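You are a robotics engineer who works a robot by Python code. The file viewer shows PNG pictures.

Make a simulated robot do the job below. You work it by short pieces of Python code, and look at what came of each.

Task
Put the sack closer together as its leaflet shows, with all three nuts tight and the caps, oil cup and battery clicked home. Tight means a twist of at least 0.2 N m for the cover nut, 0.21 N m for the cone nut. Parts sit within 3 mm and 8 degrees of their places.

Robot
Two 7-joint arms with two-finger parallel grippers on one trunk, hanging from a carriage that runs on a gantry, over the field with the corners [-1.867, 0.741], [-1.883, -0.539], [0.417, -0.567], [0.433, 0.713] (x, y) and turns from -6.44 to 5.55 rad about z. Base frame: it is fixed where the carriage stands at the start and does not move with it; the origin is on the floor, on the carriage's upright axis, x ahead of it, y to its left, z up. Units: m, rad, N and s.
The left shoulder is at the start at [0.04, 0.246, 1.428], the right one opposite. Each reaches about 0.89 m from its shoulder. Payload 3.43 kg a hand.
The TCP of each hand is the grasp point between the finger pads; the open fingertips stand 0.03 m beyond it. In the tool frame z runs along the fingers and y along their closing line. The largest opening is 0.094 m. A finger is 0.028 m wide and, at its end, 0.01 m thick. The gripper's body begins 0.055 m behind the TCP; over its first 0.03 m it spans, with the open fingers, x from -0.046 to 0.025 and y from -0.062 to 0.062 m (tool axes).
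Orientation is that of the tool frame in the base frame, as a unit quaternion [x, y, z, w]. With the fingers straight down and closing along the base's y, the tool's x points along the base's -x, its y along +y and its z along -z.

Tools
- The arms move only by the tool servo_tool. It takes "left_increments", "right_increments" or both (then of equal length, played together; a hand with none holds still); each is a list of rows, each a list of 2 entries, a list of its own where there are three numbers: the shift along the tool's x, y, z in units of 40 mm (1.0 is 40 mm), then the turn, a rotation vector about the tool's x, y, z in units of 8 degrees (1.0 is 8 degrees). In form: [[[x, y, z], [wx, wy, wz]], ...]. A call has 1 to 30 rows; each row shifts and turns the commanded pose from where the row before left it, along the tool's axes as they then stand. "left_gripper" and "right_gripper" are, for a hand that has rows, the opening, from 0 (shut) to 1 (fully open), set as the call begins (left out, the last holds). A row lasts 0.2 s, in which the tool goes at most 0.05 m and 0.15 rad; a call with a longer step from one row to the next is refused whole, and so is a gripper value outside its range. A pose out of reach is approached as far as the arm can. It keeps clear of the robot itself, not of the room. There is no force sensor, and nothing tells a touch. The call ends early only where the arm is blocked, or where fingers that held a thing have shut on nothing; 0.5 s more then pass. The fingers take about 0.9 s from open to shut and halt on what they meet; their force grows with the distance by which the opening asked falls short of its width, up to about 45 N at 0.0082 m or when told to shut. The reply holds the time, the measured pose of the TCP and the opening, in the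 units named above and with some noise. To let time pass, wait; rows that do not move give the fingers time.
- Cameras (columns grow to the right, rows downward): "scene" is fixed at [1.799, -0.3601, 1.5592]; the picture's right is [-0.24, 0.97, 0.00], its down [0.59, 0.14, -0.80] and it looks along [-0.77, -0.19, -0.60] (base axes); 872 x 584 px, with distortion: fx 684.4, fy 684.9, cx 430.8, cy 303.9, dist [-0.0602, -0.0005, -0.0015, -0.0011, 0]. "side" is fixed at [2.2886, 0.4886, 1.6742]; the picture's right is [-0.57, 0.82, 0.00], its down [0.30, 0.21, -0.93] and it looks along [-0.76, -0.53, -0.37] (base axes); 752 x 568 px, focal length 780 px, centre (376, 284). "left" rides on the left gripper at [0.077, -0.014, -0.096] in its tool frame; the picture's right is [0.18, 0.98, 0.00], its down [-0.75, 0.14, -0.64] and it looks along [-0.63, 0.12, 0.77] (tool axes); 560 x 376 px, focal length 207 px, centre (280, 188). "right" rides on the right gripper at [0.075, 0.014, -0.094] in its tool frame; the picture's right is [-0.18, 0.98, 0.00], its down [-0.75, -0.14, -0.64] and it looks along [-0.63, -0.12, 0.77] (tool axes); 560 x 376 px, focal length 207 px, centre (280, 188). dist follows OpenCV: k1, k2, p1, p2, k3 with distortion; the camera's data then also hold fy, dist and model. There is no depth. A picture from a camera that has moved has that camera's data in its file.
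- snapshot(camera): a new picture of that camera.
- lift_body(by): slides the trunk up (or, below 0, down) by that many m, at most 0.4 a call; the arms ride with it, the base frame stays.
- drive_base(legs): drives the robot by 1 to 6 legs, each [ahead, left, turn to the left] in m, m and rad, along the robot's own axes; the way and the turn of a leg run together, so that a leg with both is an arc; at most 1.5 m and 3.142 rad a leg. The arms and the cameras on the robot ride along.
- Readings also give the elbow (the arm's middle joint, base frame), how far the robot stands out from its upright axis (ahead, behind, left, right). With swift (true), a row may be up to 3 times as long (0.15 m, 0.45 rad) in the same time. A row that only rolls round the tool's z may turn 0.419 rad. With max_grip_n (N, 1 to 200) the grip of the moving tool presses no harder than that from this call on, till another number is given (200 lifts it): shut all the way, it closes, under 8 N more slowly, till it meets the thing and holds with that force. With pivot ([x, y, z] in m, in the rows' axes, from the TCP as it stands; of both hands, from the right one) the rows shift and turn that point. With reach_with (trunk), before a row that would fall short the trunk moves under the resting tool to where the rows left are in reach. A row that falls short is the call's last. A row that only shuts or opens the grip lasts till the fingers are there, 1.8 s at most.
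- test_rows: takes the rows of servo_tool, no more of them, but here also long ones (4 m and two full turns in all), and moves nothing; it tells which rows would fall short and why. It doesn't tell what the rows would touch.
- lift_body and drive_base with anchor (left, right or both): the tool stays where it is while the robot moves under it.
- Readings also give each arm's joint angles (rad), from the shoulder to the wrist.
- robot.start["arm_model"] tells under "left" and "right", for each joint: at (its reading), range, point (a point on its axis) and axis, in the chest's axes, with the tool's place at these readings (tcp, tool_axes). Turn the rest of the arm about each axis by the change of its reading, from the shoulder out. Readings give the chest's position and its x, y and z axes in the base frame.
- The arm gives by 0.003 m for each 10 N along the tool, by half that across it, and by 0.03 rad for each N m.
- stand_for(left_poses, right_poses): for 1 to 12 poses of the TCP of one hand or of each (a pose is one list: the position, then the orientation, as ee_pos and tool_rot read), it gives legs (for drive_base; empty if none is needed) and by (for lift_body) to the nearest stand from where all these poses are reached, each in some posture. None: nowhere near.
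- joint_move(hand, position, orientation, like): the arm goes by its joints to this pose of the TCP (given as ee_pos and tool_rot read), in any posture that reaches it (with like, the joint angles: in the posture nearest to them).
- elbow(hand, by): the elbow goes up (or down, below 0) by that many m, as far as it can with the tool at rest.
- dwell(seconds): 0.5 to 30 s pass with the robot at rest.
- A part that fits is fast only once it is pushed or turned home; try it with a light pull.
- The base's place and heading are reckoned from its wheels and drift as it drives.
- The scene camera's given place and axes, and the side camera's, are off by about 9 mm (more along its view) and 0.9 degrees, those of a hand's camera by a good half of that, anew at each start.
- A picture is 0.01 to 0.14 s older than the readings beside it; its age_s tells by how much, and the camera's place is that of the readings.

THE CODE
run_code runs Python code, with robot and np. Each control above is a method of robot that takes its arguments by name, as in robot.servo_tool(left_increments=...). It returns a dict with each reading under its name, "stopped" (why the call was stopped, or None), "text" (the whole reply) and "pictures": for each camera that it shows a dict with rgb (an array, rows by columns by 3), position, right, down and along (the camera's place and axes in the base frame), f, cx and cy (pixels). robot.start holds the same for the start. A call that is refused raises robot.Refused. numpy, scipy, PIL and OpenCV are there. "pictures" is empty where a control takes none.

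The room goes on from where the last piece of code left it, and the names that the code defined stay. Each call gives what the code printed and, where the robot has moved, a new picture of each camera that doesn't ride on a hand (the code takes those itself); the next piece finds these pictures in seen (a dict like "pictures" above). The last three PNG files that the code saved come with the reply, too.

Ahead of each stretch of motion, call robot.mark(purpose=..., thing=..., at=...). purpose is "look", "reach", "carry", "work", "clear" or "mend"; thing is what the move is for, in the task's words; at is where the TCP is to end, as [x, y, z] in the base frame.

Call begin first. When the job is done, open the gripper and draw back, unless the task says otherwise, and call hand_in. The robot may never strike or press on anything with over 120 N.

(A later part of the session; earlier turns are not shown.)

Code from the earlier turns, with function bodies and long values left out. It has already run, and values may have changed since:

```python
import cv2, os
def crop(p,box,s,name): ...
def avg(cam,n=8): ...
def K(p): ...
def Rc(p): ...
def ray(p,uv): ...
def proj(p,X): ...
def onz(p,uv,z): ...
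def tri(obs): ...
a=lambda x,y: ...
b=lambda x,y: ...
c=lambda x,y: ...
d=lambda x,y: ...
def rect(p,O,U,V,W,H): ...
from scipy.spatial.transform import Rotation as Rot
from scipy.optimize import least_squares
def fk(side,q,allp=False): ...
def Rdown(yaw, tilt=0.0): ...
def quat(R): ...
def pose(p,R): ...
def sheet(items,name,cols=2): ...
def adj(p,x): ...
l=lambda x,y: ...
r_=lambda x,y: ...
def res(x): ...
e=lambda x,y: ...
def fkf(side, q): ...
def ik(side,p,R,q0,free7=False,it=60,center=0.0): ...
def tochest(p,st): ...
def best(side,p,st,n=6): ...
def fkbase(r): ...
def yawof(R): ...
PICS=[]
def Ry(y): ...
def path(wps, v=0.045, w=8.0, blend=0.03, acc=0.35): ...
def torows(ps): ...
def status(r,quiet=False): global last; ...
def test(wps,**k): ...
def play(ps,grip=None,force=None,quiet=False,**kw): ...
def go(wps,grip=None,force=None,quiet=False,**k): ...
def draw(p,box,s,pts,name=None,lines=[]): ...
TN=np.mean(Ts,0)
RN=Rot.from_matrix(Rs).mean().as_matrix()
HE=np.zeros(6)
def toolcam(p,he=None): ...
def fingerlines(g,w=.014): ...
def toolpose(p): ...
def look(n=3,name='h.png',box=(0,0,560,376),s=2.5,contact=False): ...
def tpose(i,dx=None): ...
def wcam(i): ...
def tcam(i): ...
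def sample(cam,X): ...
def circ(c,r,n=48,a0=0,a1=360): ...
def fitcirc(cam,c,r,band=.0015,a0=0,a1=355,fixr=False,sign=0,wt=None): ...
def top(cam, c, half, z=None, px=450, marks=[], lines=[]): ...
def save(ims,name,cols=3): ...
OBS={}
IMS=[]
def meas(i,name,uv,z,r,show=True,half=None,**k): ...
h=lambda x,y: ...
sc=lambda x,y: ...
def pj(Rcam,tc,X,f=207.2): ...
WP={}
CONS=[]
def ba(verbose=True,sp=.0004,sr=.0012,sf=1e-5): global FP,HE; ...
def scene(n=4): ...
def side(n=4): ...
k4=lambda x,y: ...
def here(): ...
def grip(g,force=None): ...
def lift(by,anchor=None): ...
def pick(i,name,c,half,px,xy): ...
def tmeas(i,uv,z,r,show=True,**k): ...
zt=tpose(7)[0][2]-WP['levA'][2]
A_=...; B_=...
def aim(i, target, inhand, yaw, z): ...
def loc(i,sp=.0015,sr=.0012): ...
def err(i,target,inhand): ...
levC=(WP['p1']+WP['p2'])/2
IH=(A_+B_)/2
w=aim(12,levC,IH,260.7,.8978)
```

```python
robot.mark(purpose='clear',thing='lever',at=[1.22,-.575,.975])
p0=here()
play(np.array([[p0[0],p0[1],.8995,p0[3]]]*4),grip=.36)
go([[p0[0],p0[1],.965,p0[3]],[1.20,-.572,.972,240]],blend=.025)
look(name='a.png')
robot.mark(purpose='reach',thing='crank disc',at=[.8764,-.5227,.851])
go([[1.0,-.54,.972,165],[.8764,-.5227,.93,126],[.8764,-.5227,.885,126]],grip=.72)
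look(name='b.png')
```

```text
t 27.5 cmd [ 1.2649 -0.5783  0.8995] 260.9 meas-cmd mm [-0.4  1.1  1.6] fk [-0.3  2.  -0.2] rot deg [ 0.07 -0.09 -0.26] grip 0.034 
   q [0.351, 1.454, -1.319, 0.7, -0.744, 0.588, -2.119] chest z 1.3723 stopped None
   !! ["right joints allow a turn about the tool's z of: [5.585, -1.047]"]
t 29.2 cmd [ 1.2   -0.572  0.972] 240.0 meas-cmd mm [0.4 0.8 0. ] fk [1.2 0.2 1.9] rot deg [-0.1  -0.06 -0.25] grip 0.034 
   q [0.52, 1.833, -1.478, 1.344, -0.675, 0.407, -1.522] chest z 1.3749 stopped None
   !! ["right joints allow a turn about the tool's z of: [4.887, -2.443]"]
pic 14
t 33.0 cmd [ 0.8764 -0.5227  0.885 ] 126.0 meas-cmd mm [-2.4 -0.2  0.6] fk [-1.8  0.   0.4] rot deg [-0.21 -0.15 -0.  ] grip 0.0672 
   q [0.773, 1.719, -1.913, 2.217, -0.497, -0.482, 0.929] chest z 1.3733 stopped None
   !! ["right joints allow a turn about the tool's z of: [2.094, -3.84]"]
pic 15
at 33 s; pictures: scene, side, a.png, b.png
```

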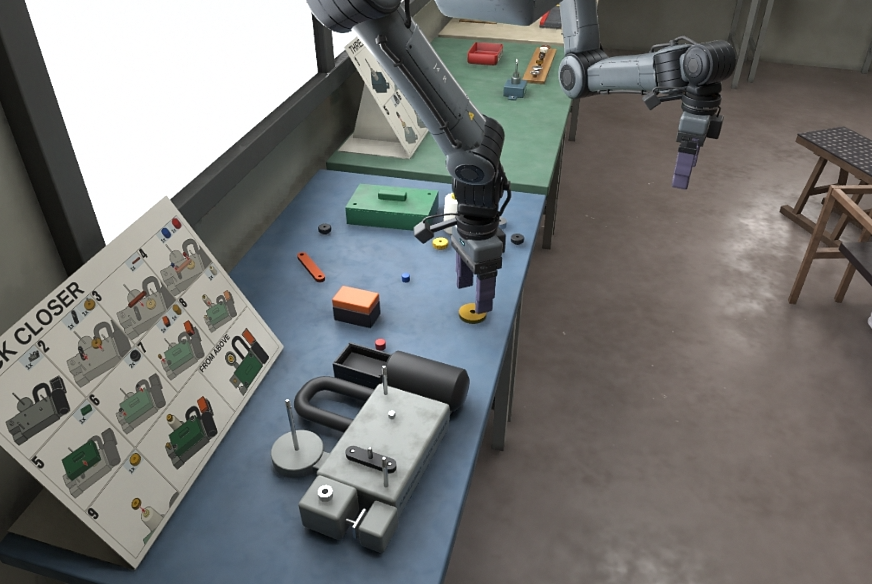

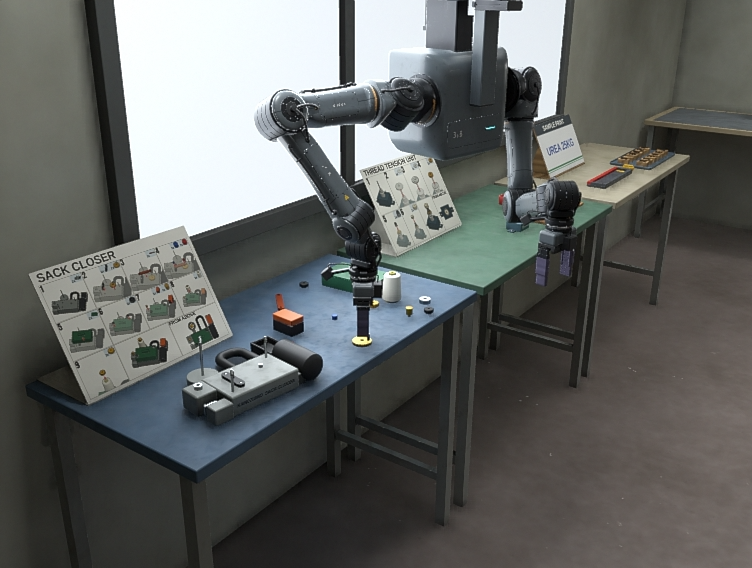

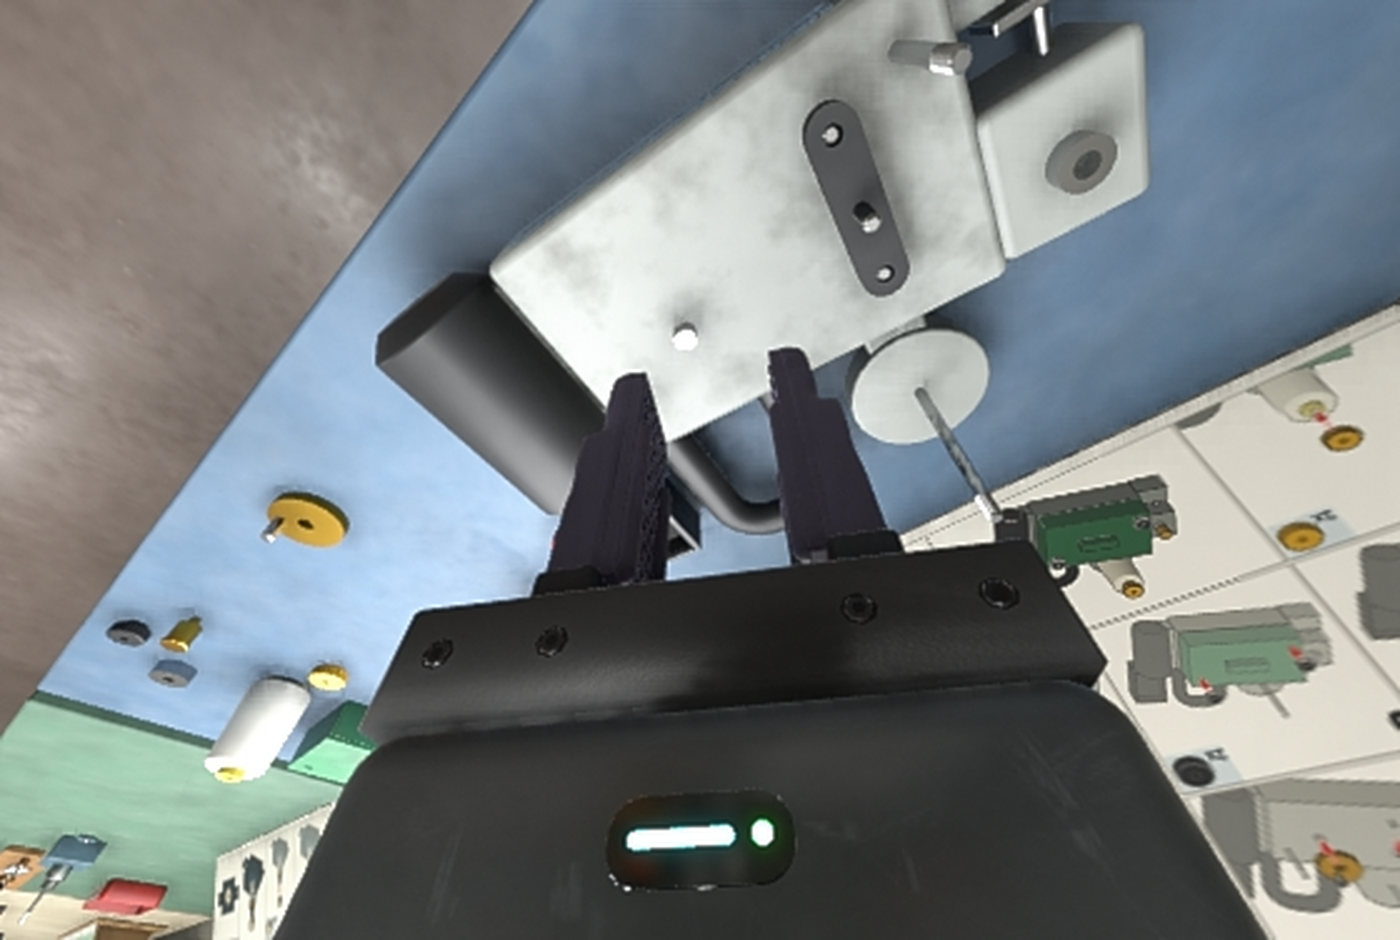

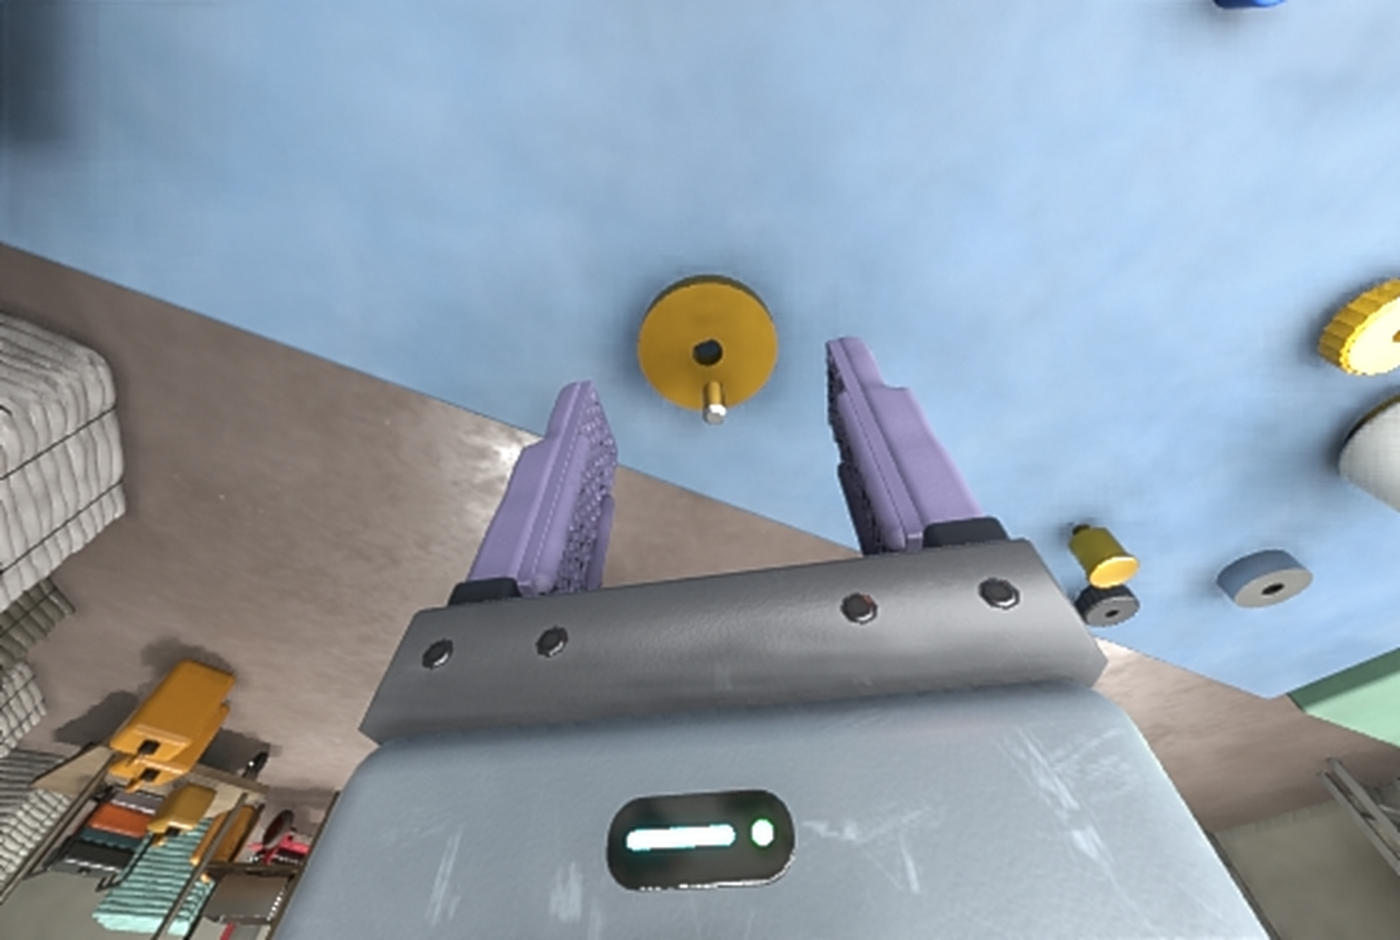

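```python
meas(15,'crH',WP['crO'],.826,.005,sign=1);meas(15,'crO',WP['crO'],.826,.0242,band=.002,wt=[-1,0,1],a0=20,a1=230);meas(15,'crP',WP['crP'],.842,.003,band=.001)
meas(15,'nutR',h(1113,613),.832,.0027,sign=1,show=False)
meas(14,'sock',WP['sock'],WP['sock'][2],.0042,sign=1);meas(14,'shaft',WP['shaft'],WP['shaft'][2],.0045,sign=-1,band=.001)
meas(14,'LA',WP['p2'],.875,.0032,sign=1,band=.001);meas(14,'LB',WP['p1'],.875,.0032,sign=1,band=.001)
meas(14,'studB',WP['studB'],.92,.0022,band=.0008)
meas(14,'crH',WP['crO'],.826,.005,sign=1,band=.002,show=False)
for i in (9,14): meas(i,'plate',[1.246,-.694,0],.836,.035,band=.003,sign=-1,a0=190,a1=390)
save(IMS,'a.png',5);IMS.clear()
CONS.append(lambda D_:(D_['studA'][2]-D_['studB'][2])/.0002)
ba(['levA','crO','crP','shaft','sock','studA','studB','p2','nutR','plate'])
save([top(wcam(i),WP['shaft'],.01,px=330) for i in (11,12,13,14)]+[top(wcam(i),WP['crO'],.01,px=330) for i in (4,5,6,15)],'b.png',4)
```

```text
15 crH [ 0.8772 -0.5229  0.826 ] r 5.10 e 0.10
15 crO [ 0.8774 -0.523   0.826 ] r 23.97 e 0.06
15 crP [ 0.8676 -0.5091  0.842 ] r 2.93 e 0.22
15 nutR [ 0.6264 -0.4825  0.832 ] r 2.85 e 0.13
14 sock [ 1.3294 -0.616   0.8766] r 4.30 e 0.09
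14 shaft [ 1.1837 -0.5756  0.8746] r 4.88 e 0.18
14 LA [ 1.269  -0.5527  0.875 ] r 3.41 e 0.05
14 LB [ 1.2603 -0.6051  0.875 ] r 3.62 e 0.15
14 studB [ 1.2965 -0.5491  0.92  ] r 2.36 e 0.10
14 crH [ 0.8748 -0.5224  0.826 ] r 4.68 e 0.28
9 plate [ 1.246  -0.6943  0.836 ] r 35.62 e 0.11
14 plate [ 1.2454 -0.6938  0.836 ] r 35.64 e 0.14
cost 40.4 dof 117 HE [ -4.85  -1.71 -13.06  -5.49   0.52   1.  ] sd [0.16 0.43 0.61 2.19 0.97 0.77] finger [13.79  0.39 29.92] f 0.0 0.0
  levA [ 0.8067 -0.542   0.8259] [0.48 0.29 1.17] [(1, 0.11), (2, 0.11)]
  crP [ 0.8675 -0.51    0.8428] [0.31 0.3  0.98] [(1, 0.14), (4, 0.2), (5, 0.11), (8, 0.22), (15, 0.56)]
  crO [ 0.8766 -0.5227  0.8257] [0.29 0.23 0.82] [(1, 0.24), (2, 0.08), (3, 0.11), (4, 0.52), (5, 0.37), (6, 0.26), (8, 0.27), (15, 0.35)]
  nutR [ 0.6231 -0.482   0.8311] [1.47 0.52 1.25] [(1, 0.3), (4, 0.15), (5, 0.09), (8, 0.08), (15, 0.09)]
  shaft [ 1.1843 -0.5753  0.8756] [0.4  0.41 0.94] [(9, 0.24), (10, 0.21), (11, 0.22), (12, 0.12), (13, 0.14), (14, 0.2)]
  sock [ 1.33   -0.6157  0.8774] [0.38 0.7  1.06] [(9, 0.09), (10, 0.14), (11, 0.52), (12, 0.08), (13, 0.2), (14, 0.1)]
  studA [ 1.1436 -0.5967  0.9197] [0.5  0.49 0.92] [(9, 0.06), (10, 0.17), (11, 0.15)]
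  p2 [ 1.2693 -0.5522  0.8717] [0.3  0.5  1.26] [(10, 0.13), (11, 0.11)]
  studB [ 1.2973 -0.5491  0.9197] [0.27 0.44 0.93] [(10, 0.32), (11, 0.16), (14, 0.17)]
  plate [ 1.2463 -0.6934  0.8369] [0.42 1.34 1.82] [(9, 0.1), (14, 0.1)]
at 33 s; pictures: a.png, b.png
```

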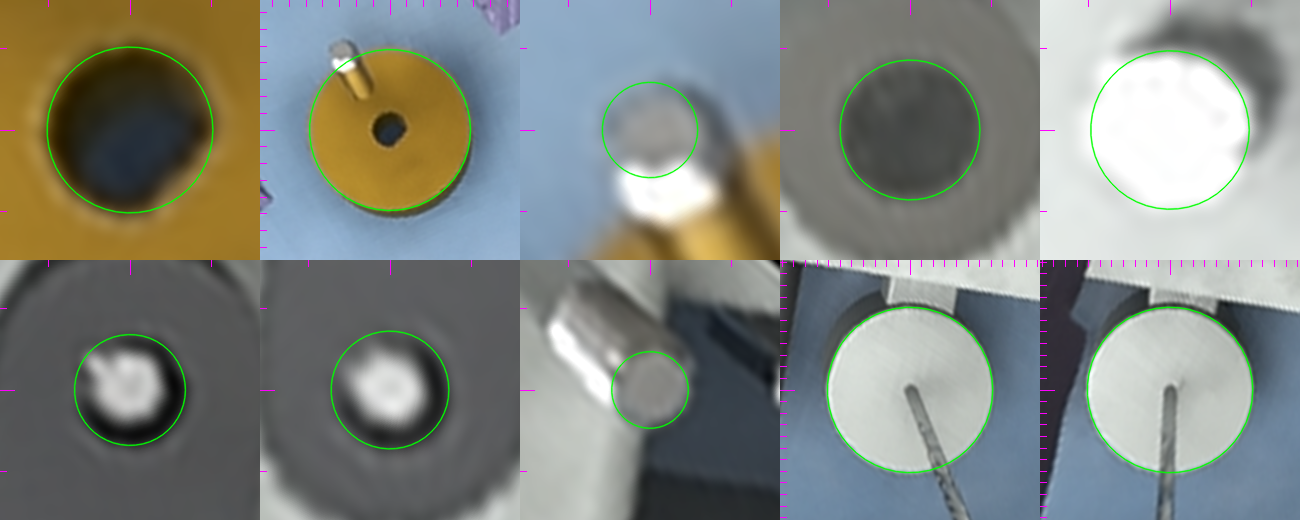

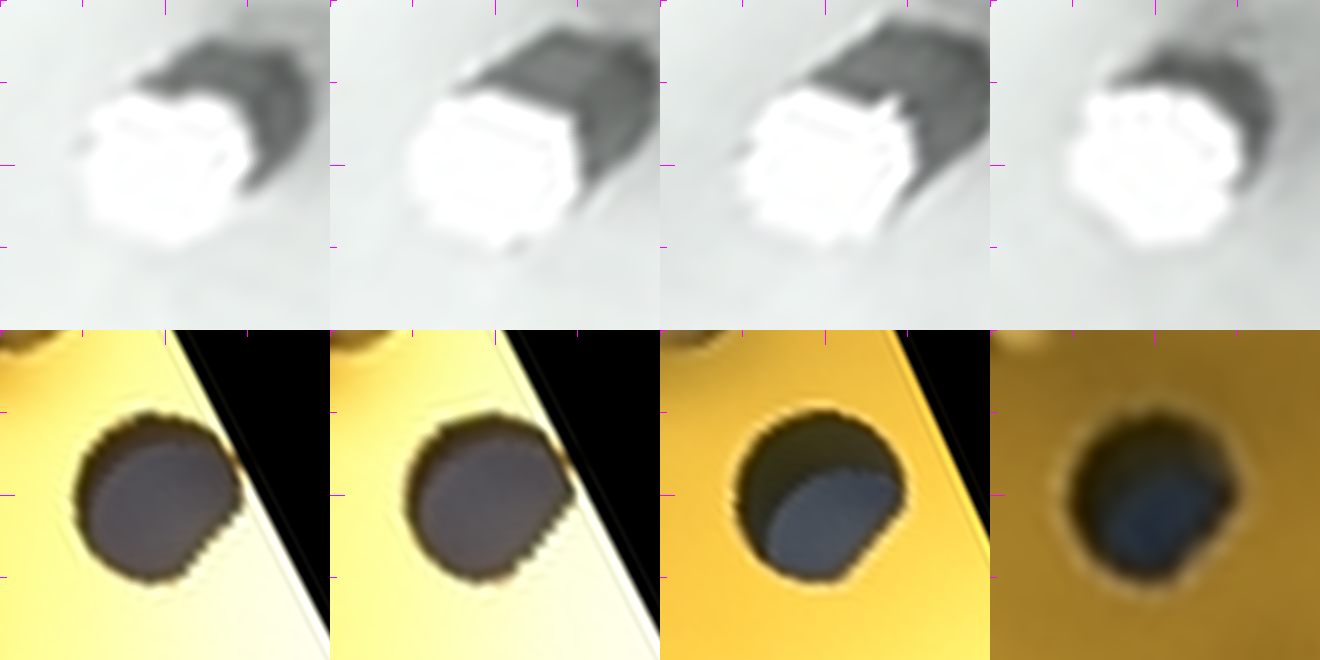

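```python
for i in (4,5):
    l1=meas(i,'link2',[.8385,-.8188,0],.825,.003,sign=1,show=False,band=.002);l2=meas(i,'link1',[.777,-.882,0],.825,.004,sign=1,show=False,band=.003); print(np.linalg.norm(l1-l2))
w=aim(15,WP['crO'],np.array([0,0,.0255]),126,.8508); print(w)
w=[.877,-.5226,.8508,126]
go([w],v=.02)
look(name='a.png',box=(140,40,420,260),s=4)
meas(16,'crH',WP['crO'],.826,.005,sign=1);meas(16,'crO',WP['crO'],.826,.024,band=.002,wt=[-1,0,1],a0=20,a1=230);IMS.clear()
tmeas(16,OBS[(16,'crH')],.0255,.005,sign=1,show=False)
```

```text
4 link2 [ 0.8376 -0.8226  0.825 ] r 3.24 e 0.12
4 link1 [ 0.7755 -0.8859  0.825 ] r 4.05 e 0.16
0.088651961886482
5 link2 [ 0.8395 -0.8199  0.825 ] r 3.72 e 0.27
5 link1 [ 0.7763 -0.8848  0.825 ] r 4.00 e 0.15
0.09061390322969548
[np.float64(0.8783414273139197), np.float64(-0.5224938118979031), 0.8508, np.float64(125.95680157720278)]
t 34.2 cmd [ 0.877  -0.5226  0.8508] 126.0 meas-cmd mm [-0.4  2.1  0.8] fk [-1.6  0.9  0.9] rot deg [-0.21 -0.15  0.1 ] grip 0.0672 
   q [0.735, 1.621, -1.946, 2.121, -0.412, -0.478, 0.915] chest z 1.3733 stopped None
   !! ["right joints allow a turn about the tool's z of: [2.094, -3.84]"]
pic 16
16 crH [ 0.8766 -0.5231  0.826 ] r 5.08 e 0.09
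16 crO [ 0.8766 -0.5234  0.826 ] r 23.97 e 0.06
16 in hand [ 0.94  0.67 25.5 ] r 5.09 e 0.07
at 34 s; pictures: scene, side, a.png
```

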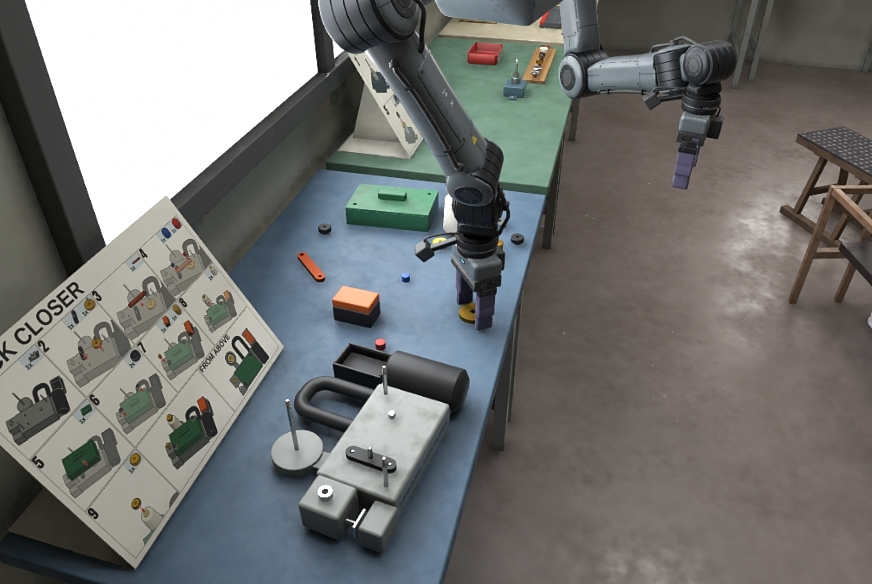

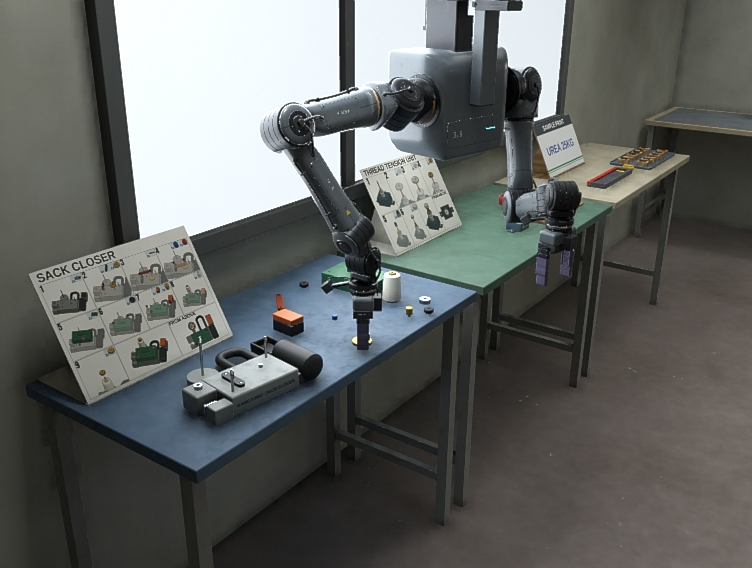

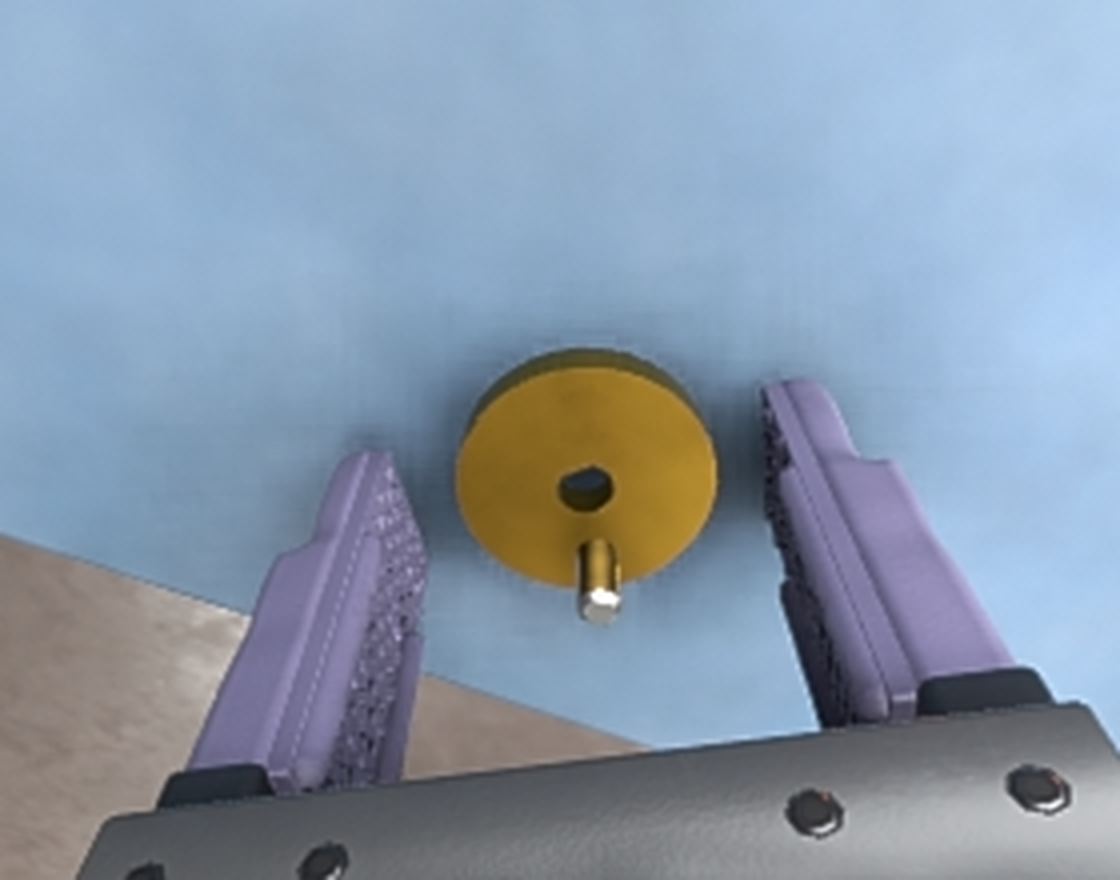

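```python
grip(0,force=25)
look(name=None)
zt=tpose(17)[0][2]-.826; print(zt)
IH=tmeas(17,[0,0,0],.0255,.005,sign=1,show=False)
robot.mark(purpose='carry',thing='crank disc',at=[1.184,-.575,.90])
w=[*(WP['shaft'][:2]-(Ry(246.5)@IH)[:2]-[.0005,.0007]),.958,246.5]
go([[.877,-.5226,.91,130],[1.0,-.545,.972,175],[w[0],w[1],.972,246.5],w],blend=.03)
look(name='a.png',box=(140,40,420,260),s=4)
IH=tmeas(18,[0,0,0],.0255,.005,sign=1);tmeas(18,IH,.0255,.024,wt=[-1,0,1],a0=-50,a1=50,fixr=True)
meas(18,'sock',WP['sock'],WP['sock'][2],.0042,sign=1);meas(18,'shaft',WP['shaft'],WP['shaft'][2],.0045,sign=-1,band=.001)
meas(18,'LA',WP['p2'],.875,.0032,sign=1,band=.001);meas(18,'LB',WP['p1'],.875,.0032,sign=1,band=.001)
IMS.append(top(wcam(18),WP['shaft'],.01,px=260));IMS.append(top(tcam(18),IH,.03,px=260))
save(IMS,'b.png',4);IMS.clear()
```

```text
t 35.8 cmd [ 0.877  -0.5226  0.8508] 126.0 meas-cmd mm [-0.3  1.7  0.7] fk [-0.9  1.   0.9] rot deg [ 0.05 -0.15  0.1 ] grip 0.0462 
   q [0.731, 1.625, -1.948, 2.121, -0.396, -0.476, 0.906] chest z 1.3733 stopped None
   !! ["right joints allow a turn about the tool's z of: [2.094, -3.84]"]
pic 17
0.025294808700655702
17 in hand [ 1.26 -0.18 25.5 ] r 5.13 e 0.09
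t 39.9 cmd [ 1.1835 -0.5772  0.958 ] 246.5 meas-cmd mm [1.4 1.1 0.2] fk [-0.   1.4  0.4] rot deg [ 0.16 -0.03  0.24] grip 0.0462 
   q [0.538, 1.843, -1.541, 1.41, -0.609, 0.367, -1.602] chest z 1.3737 stopped None
   !! ["right joints allow a turn about the tool's z of: [4.887, -1.571]"]
pic 18
18 in hand [ 1.21 -0.05 25.5 ] r 4.97 e 0.14
18 in hand [ 1.73 -0.15 25.5 ] r 24.00 e 0.09
18 sock [ 1.3303 -0.6157  0.8774] r 4.28 e 0.08
18 shaft [ 1.1846 -0.5753  0.8756] r 4.24 e 0.22
18 LA [ 1.2693 -0.5529  0.875 ] r 3.82 e 0.18
18 LB [ 1.2612 -0.6058  0.875 ] r 3.49 e 0.09
at 40 s; pictures: scene, side, a.png, b.png
```

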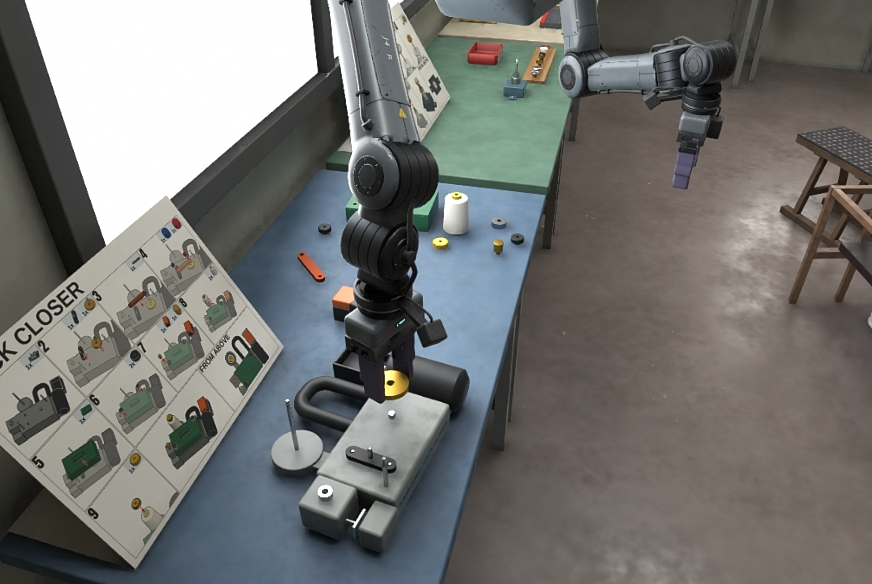

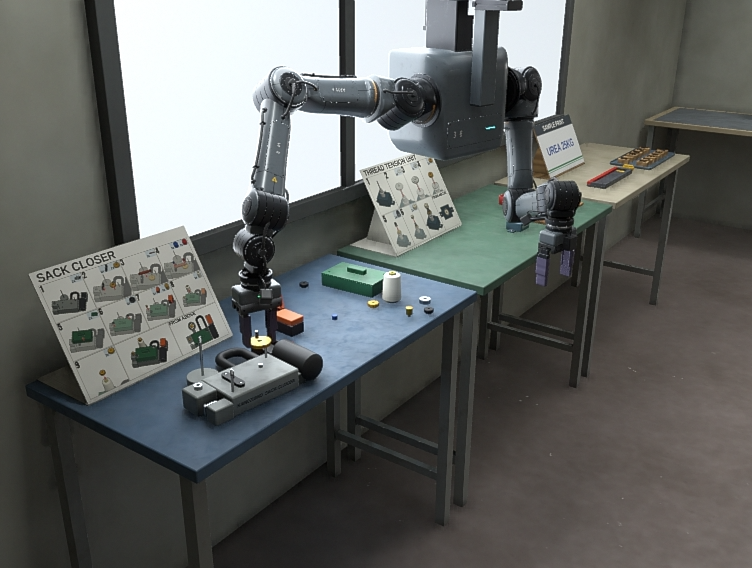

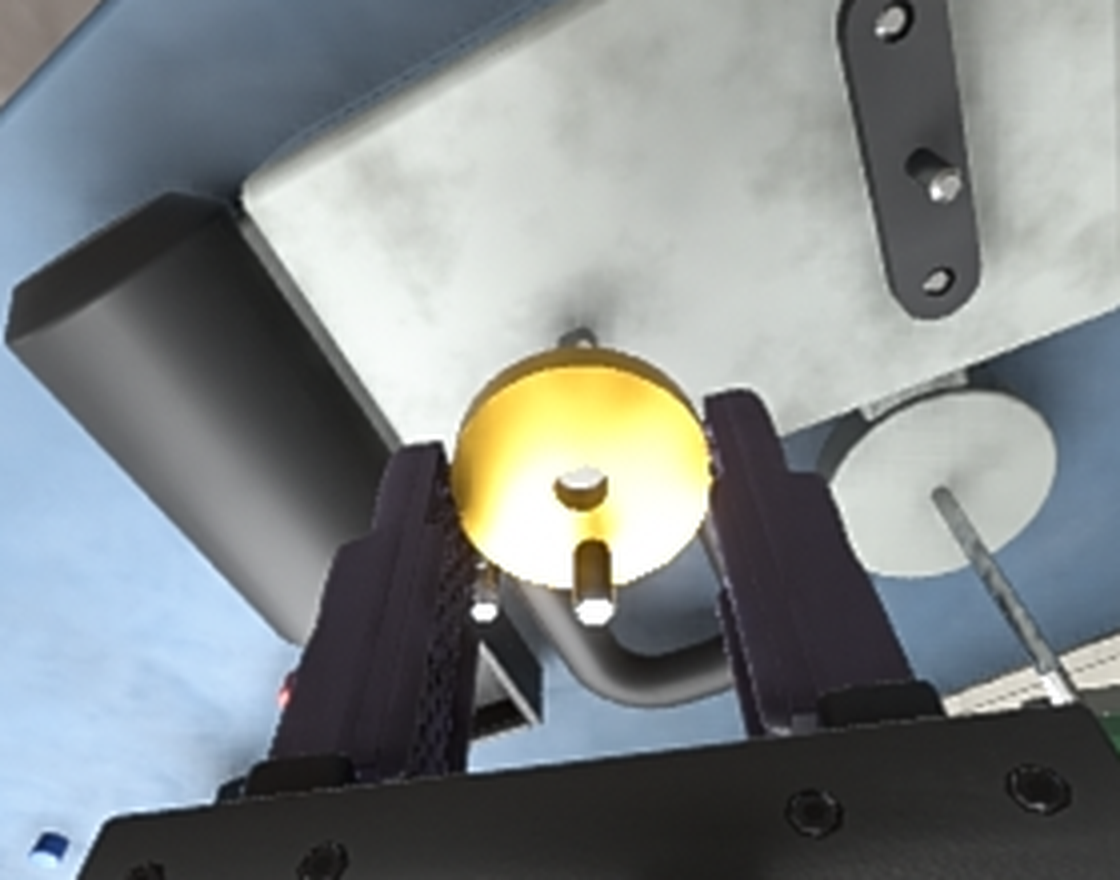

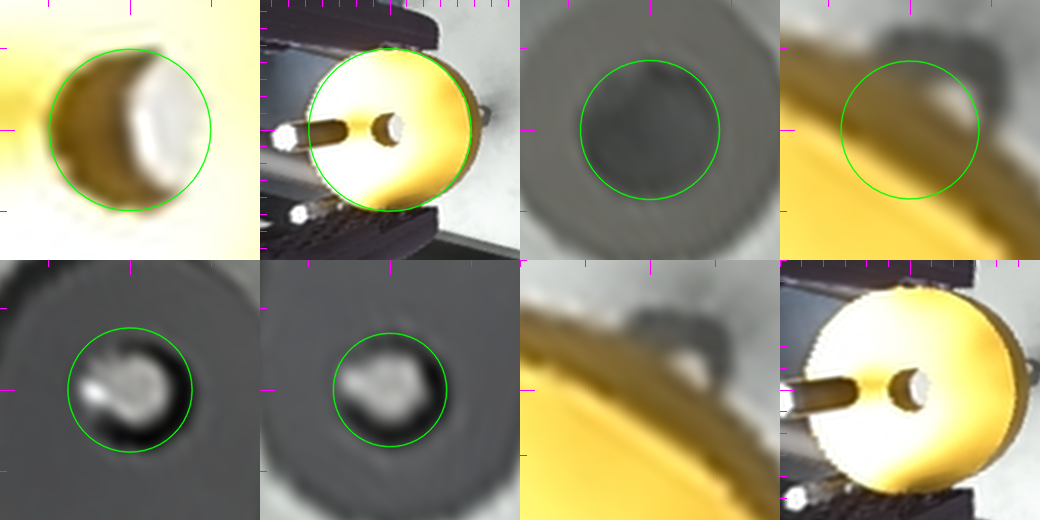

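```python
for n in ('shaft','LA','LB'): del OBS[(18,n)]
def levends(i,show=False):
    meas(i,'LA',[1.2693,-.5525,0],.8755,.009,a0=-5,a1=165,sign=1,band=.001,show=show);meas(i,'LB',[1.2607,-.605,0],.8755,.009,a0=175,a1=345,sign=1,band=.001,show=show)
meas(18,'plate',WP['plate'],WP['plate'][2],.0355,band=.002,sign=-1,a0=190,a1=390,show=False);meas(18,'studA',WP['studA'],.9197,.0024,sign=-1,band=.001,show=False)
IH=np.array([.0013,-.00015,.0255]); pp=tmeas(18,[-.0145,0,0],.0085,.003,sign=-1,band=.001,show=False); print('pin dir in hand',np.degrees(np.arctan2(*(pp-IH)[1::-1])),np.linalg.norm((pp-IH)[:2]))
loc(18);err(18,WP['shaft'],IH)
w=aim(18,WP['shaft'],IH,246.5,.9105); go([w],v=.025)
look(name='a.png')
```

```text
18 plate [ 1.2471 -0.6941  0.8369] r 35.26 e 0.15
18 studA [ 1.1432 -0.5981  0.9197] r 2.83 e 0.08
18 in hand [-14.26  -0.57   8.5 ] r 3.23 e 0.13
pin dir in hand -178.4384626747517 0.015563955295808231
loc 18 [-0.21  0.41 -0.33 -0.03 -0.33 -2.49] [('sock', 0.24), ('plate', 0.36), ('studA', 0.67)]
in-hand point at [ 1.1841 -0.5747  0.9324] off target mm [-0.21  0.56] yaw 246.55
t 40.9 cmd [ 1.1837 -0.5778  0.9105] 246.5 meas-cmd mm [ 0.5  1.8 -0.3] fk [1.2 1.2 0.7] rot deg [ 0.16 -0.03  0.13] grip 0.0462 
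   q [0.513, 1.73, -1.606, 1.312, -0.513, 0.365, -1.569] chest z 1.3737 stopped None
   !! ["right joints allow a turn about the tool's z of: [4.712, -1.571]"]
pic 19
at 41 s; pictures: scene, side, a.png
```

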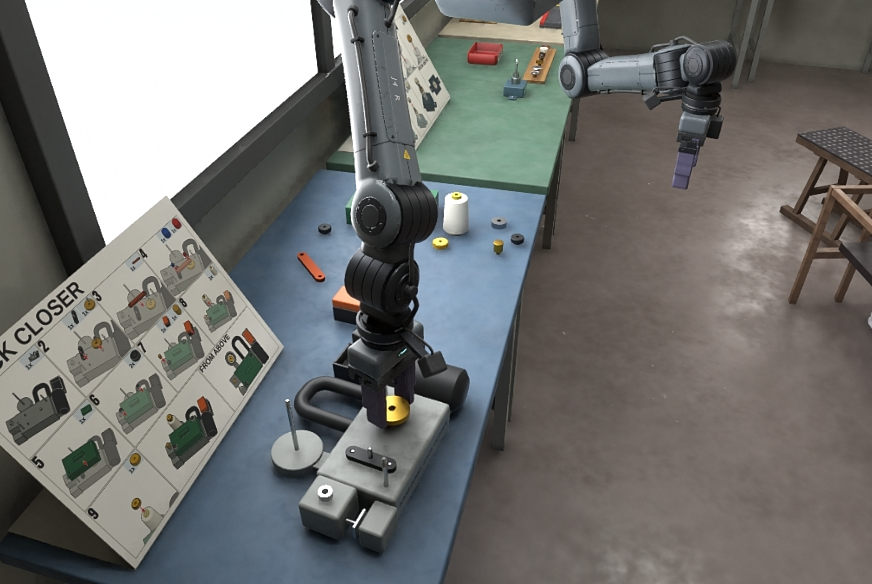

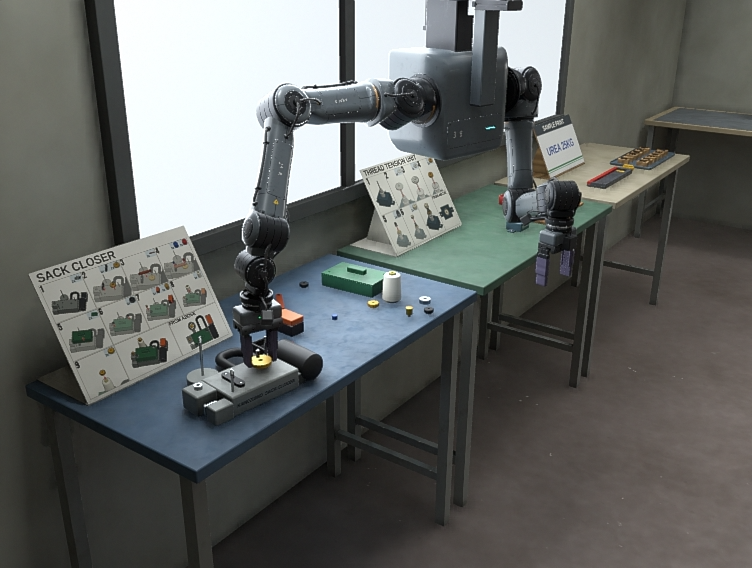

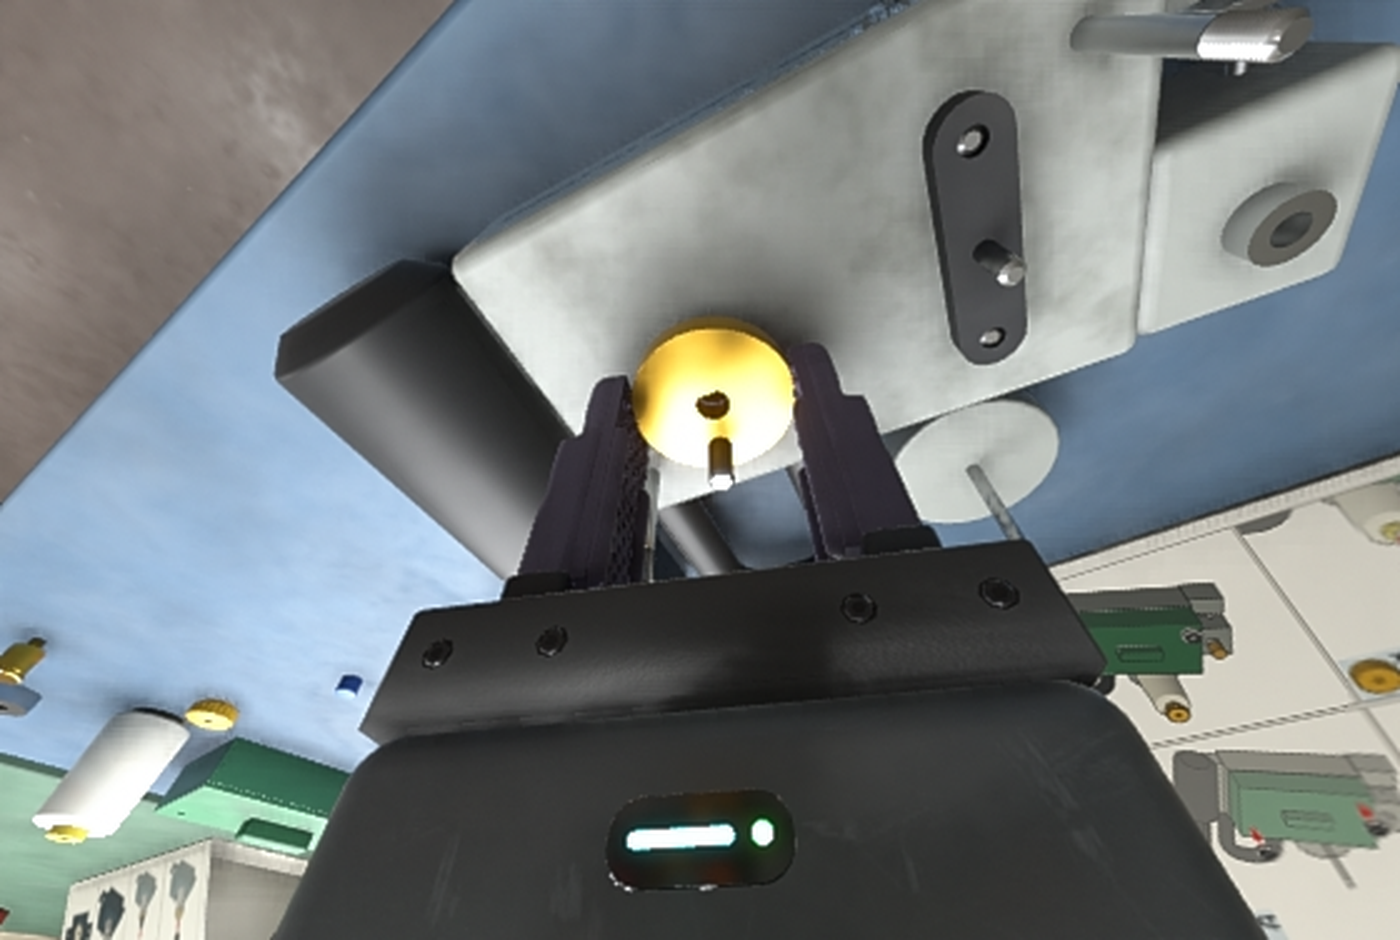

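```python
del OBS[(18,'studA')]
meas(19,'sock',WP['sock'],WP['sock'][2],.0042);meas(19,'plate',WP['plate'],WP['plate'][2],.0355,band=.002,sign=-1,a0=210,a1=390)
def levholes(i,show=True,which='AB'):
    if 'A' in which: meas(i,'LA',[1.2693,-.5525,0],.8755,.002,sign=-1,band=.0008,show=show)
    if 'B' in which: meas(i,'LB',[1.2607,-.605,0],.8755,.002,sign=-1,band=.0008,show=show)
for i in (14,18,19): levholes(i)
for i in (14,18,19): meas(i,'LP',[1.265,-.5788,0],.8925,.0021,band=.0008)
meas(19,'studB',WP['studB'],.9197,.0023,band=.0008)
save(IMS,'a.png',4);IMS.clear()
CONS.append(lambda D_:(D_['LA'][2]-D_['LB'][2])/.0001)
ba(['shaft','sock','studA','studB','p2','plate','LA','LB','LP']);err(19,WP['shaft'],IH)
```

```text
19 sock [ 1.3297 -0.6173  0.8774] r 4.27 e 0.06
19 plate [ 1.2462 -0.6952  0.8369] r 35.35 e 0.14
14 LA [ 1.2695 -0.5523  0.8755] r 2.05 e 0.05
14 LB [ 1.2609 -0.6048  0.8755] r 2.04 e 0.05
18 LA [ 1.2693 -0.5525  0.8755] r 2.02 e 0.05
18 LB [ 1.2609 -0.605   0.8755] r 2.01 e 0.05
19 LA [ 1.2691 -0.553   0.8755] r 2.73 e 0.31
19 LB [ 1.2605 -0.6062  0.8755] r 2.27 e 0.26
14 LP [ 1.2648 -0.5786  0.8925] r 2.45 e 0.13
18 LP [ 1.2647 -0.5789  0.8925] r 2.66 e 0.16
19 LP [ 1.2652 -0.5798  0.8925] r 3.00 e 0.12
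19 studB [ 1.2967 -0.5499  0.9197] r 3.02 e 0.13
cost 61.8 dof 143 HE [ -4.83  -1.65 -12.97  -5.07   0.43   1.12] sd [0.16 0.41 0.56 2.05 0.97 0.77] finger [13.78  0.37 29.92] f 0.0 0.0
  shaft [ 1.1843 -0.5754  0.8755] [0.35 0.38 0.87] [(9, 0.23), (10, 0.18), (11, 0.29), (12, 0.12), (13, 0.16), (14, 0.16)]
  sock [ 1.3299 -0.6159  0.8774] [0.36 0.6  0.92] [(9, 0.14), (10, 0.11), (11, 0.53), (12, 0.08), (13, 0.22), (14, 0.06), (18, 0.45), (19, 0.66)]
  studA [ 1.1434 -0.597   0.9192] [0.44 0.44 0.79] [(9, 0.15), (10, 0.15), (11, 0.24)]
  p2 [ 1.2694 -0.5524  0.8717] [0.29 0.46 1.15] [(10, 0.14), (11, 0.12)]
  studB [ 1.2973 -0.5494  0.9191] [0.26 0.39 0.78] [(10, 0.36), (11, 0.18), (14, 0.06), (19, 0.06)]
  LA [ 1.2694 -0.5525  0.8751] [0.31 0.47 1.34] [(14, 0.09), (18, 0.24), (19, 0.25)]
  LB [ 1.2609 -0.6054  0.8751] [0.29 0.79 1.34] [(14, 0.17), (18, 0.21), (19, 0.32)]
  plate [ 1.2464 -0.6933  0.8375] [0.36 1.2  1.5 ] [(9, 0.24), (14, 0.27), (18, 0.25), (19, 0.2)]
  LP [ 1.2646 -0.5777  0.8949] [0.31 0.67 1.33] [(14, 0.08), (18, 0.62), (19, 0.49)]
in-hand point at [ 1.1849 -0.5749  0.8851] off target mm [0.59 0.55] yaw 246.64
at 41 s; pictures: a.png
```

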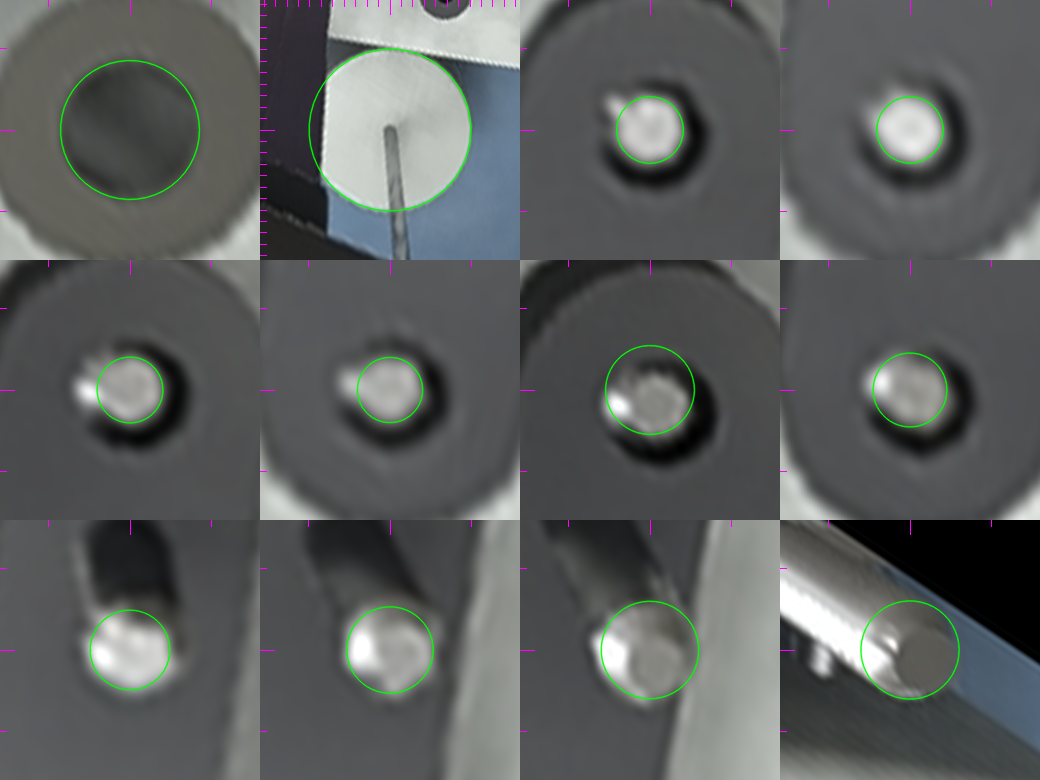

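```python
def nudge(i,n,z,dx,dy):
    cam=wcam(i); OBS[(i,n)]=proj(cam,onz(cam,OBS[(i,n)],z)+[dx*1e-3,dy*1e-3,0])
nudge(19,'LA',.8755,.43,-.92);nudge(19,'LB',.8755,.2,-.06);nudge(19,'LP',.8925,.3,-.6);nudge(18,'LP',.8925,.55,-.37);nudge(14,'LP',.8925,.37,-.25);nudge(19,'studB',.9197,1.0,-.5)
ba(['shaft','sock','studA','studB','p2','plate','LA','LB','LP'],sp=.0006);err(19,WP['shaft'],IH)
w=aim(19,WP['shaft'],IH,247.3,.8988);print(w)
go([[w[0],w[1],.9085,w[3]],w],v=.004,blend=.001)
look(name='a.png',box=(140,40,420,260),s=4,contact=True)
```

```text
cost 49.6 dof 143 HE [ -4.87  -1.77 -13.17  -5.95   0.6    1.01] sd [0.18 0.45 0.64 2.4  1.09 0.84] finger [13.8   0.41 29.92] f 0.0 0.0
  shaft [ 1.1843 -0.5754  0.8756] [0.43 0.47 1.05] [(9, 0.16), (10, 0.23), (11, 0.14), (12, 0.05), (13, 0.09), (14, 0.25)]
  sock [ 1.3301 -0.6161  0.877 ] [0.46 0.74 1.12] [(9, 0.12), (10, 0.12), (11, 0.45), (12, 0.04), (13, 0.12), (14, 0.21), (18, 0.36), (19, 0.32)]
  studA [ 1.1438 -0.5966  0.9202] [0.55 0.55 0.93] [(9, 0.06), (10, 0.19), (11, 0.09)]
  p2 [ 1.2693 -0.5524  0.8714] [0.34 0.53 1.31] [(10, 0.12), (11, 0.1)]
  studB [ 1.2973 -0.5489  0.9202] [0.34 0.48 0.93] [(10, 0.25), (11, 0.16), (14, 0.49), (19, 0.09)]
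  LA [ 1.2696 -0.5527  0.8751] [0.36 0.54 1.46] [(14, 0.22), (18, 0.23), (19, 0.2)]
  LB [ 1.2609 -0.6053  0.8751] [0.34 0.87 1.46] [(14, 0.11), (18, 0.13), (19, 0.18)]
  plate [ 1.2464 -0.6936  0.8371] [0.4  1.27 1.61] [(9, 0.14), (14, 0.17), (18, 0.25), (19, 0.08)]
  LP [ 1.2652 -0.5787  0.8934] [0.36 0.74 1.4 ] [(14, 0.09), (18, 0.38), (19, 0.23)]
in-hand point at [ 1.1846 -0.5745  0.885 ] off target mm [0.31 0.83] yaw 246.66
[np.float64(1.1833919317147867), np.float64(-0.5785846994107499), 0.8988, np.float64(247.09398800236727)]
t 42.6 cmd [ 1.1834 -0.5786  0.8988] 247.1 meas-cmd mm [1.4 1.8 2.5] fk [1.5 1.1 3.4] rot deg [ 0.16 -0.03 -0.1 ] grip 0.0459 
   q [0.503, 1.709, -1.621, 1.293, -0.483, 0.37, -1.566] chest z 1.3737 stopped None
   !! ["right joints allow a turn about the tool's z of: [4.712, -1.396]"]
pic 20
at 43 s; pictures: scene, side, a.png
```

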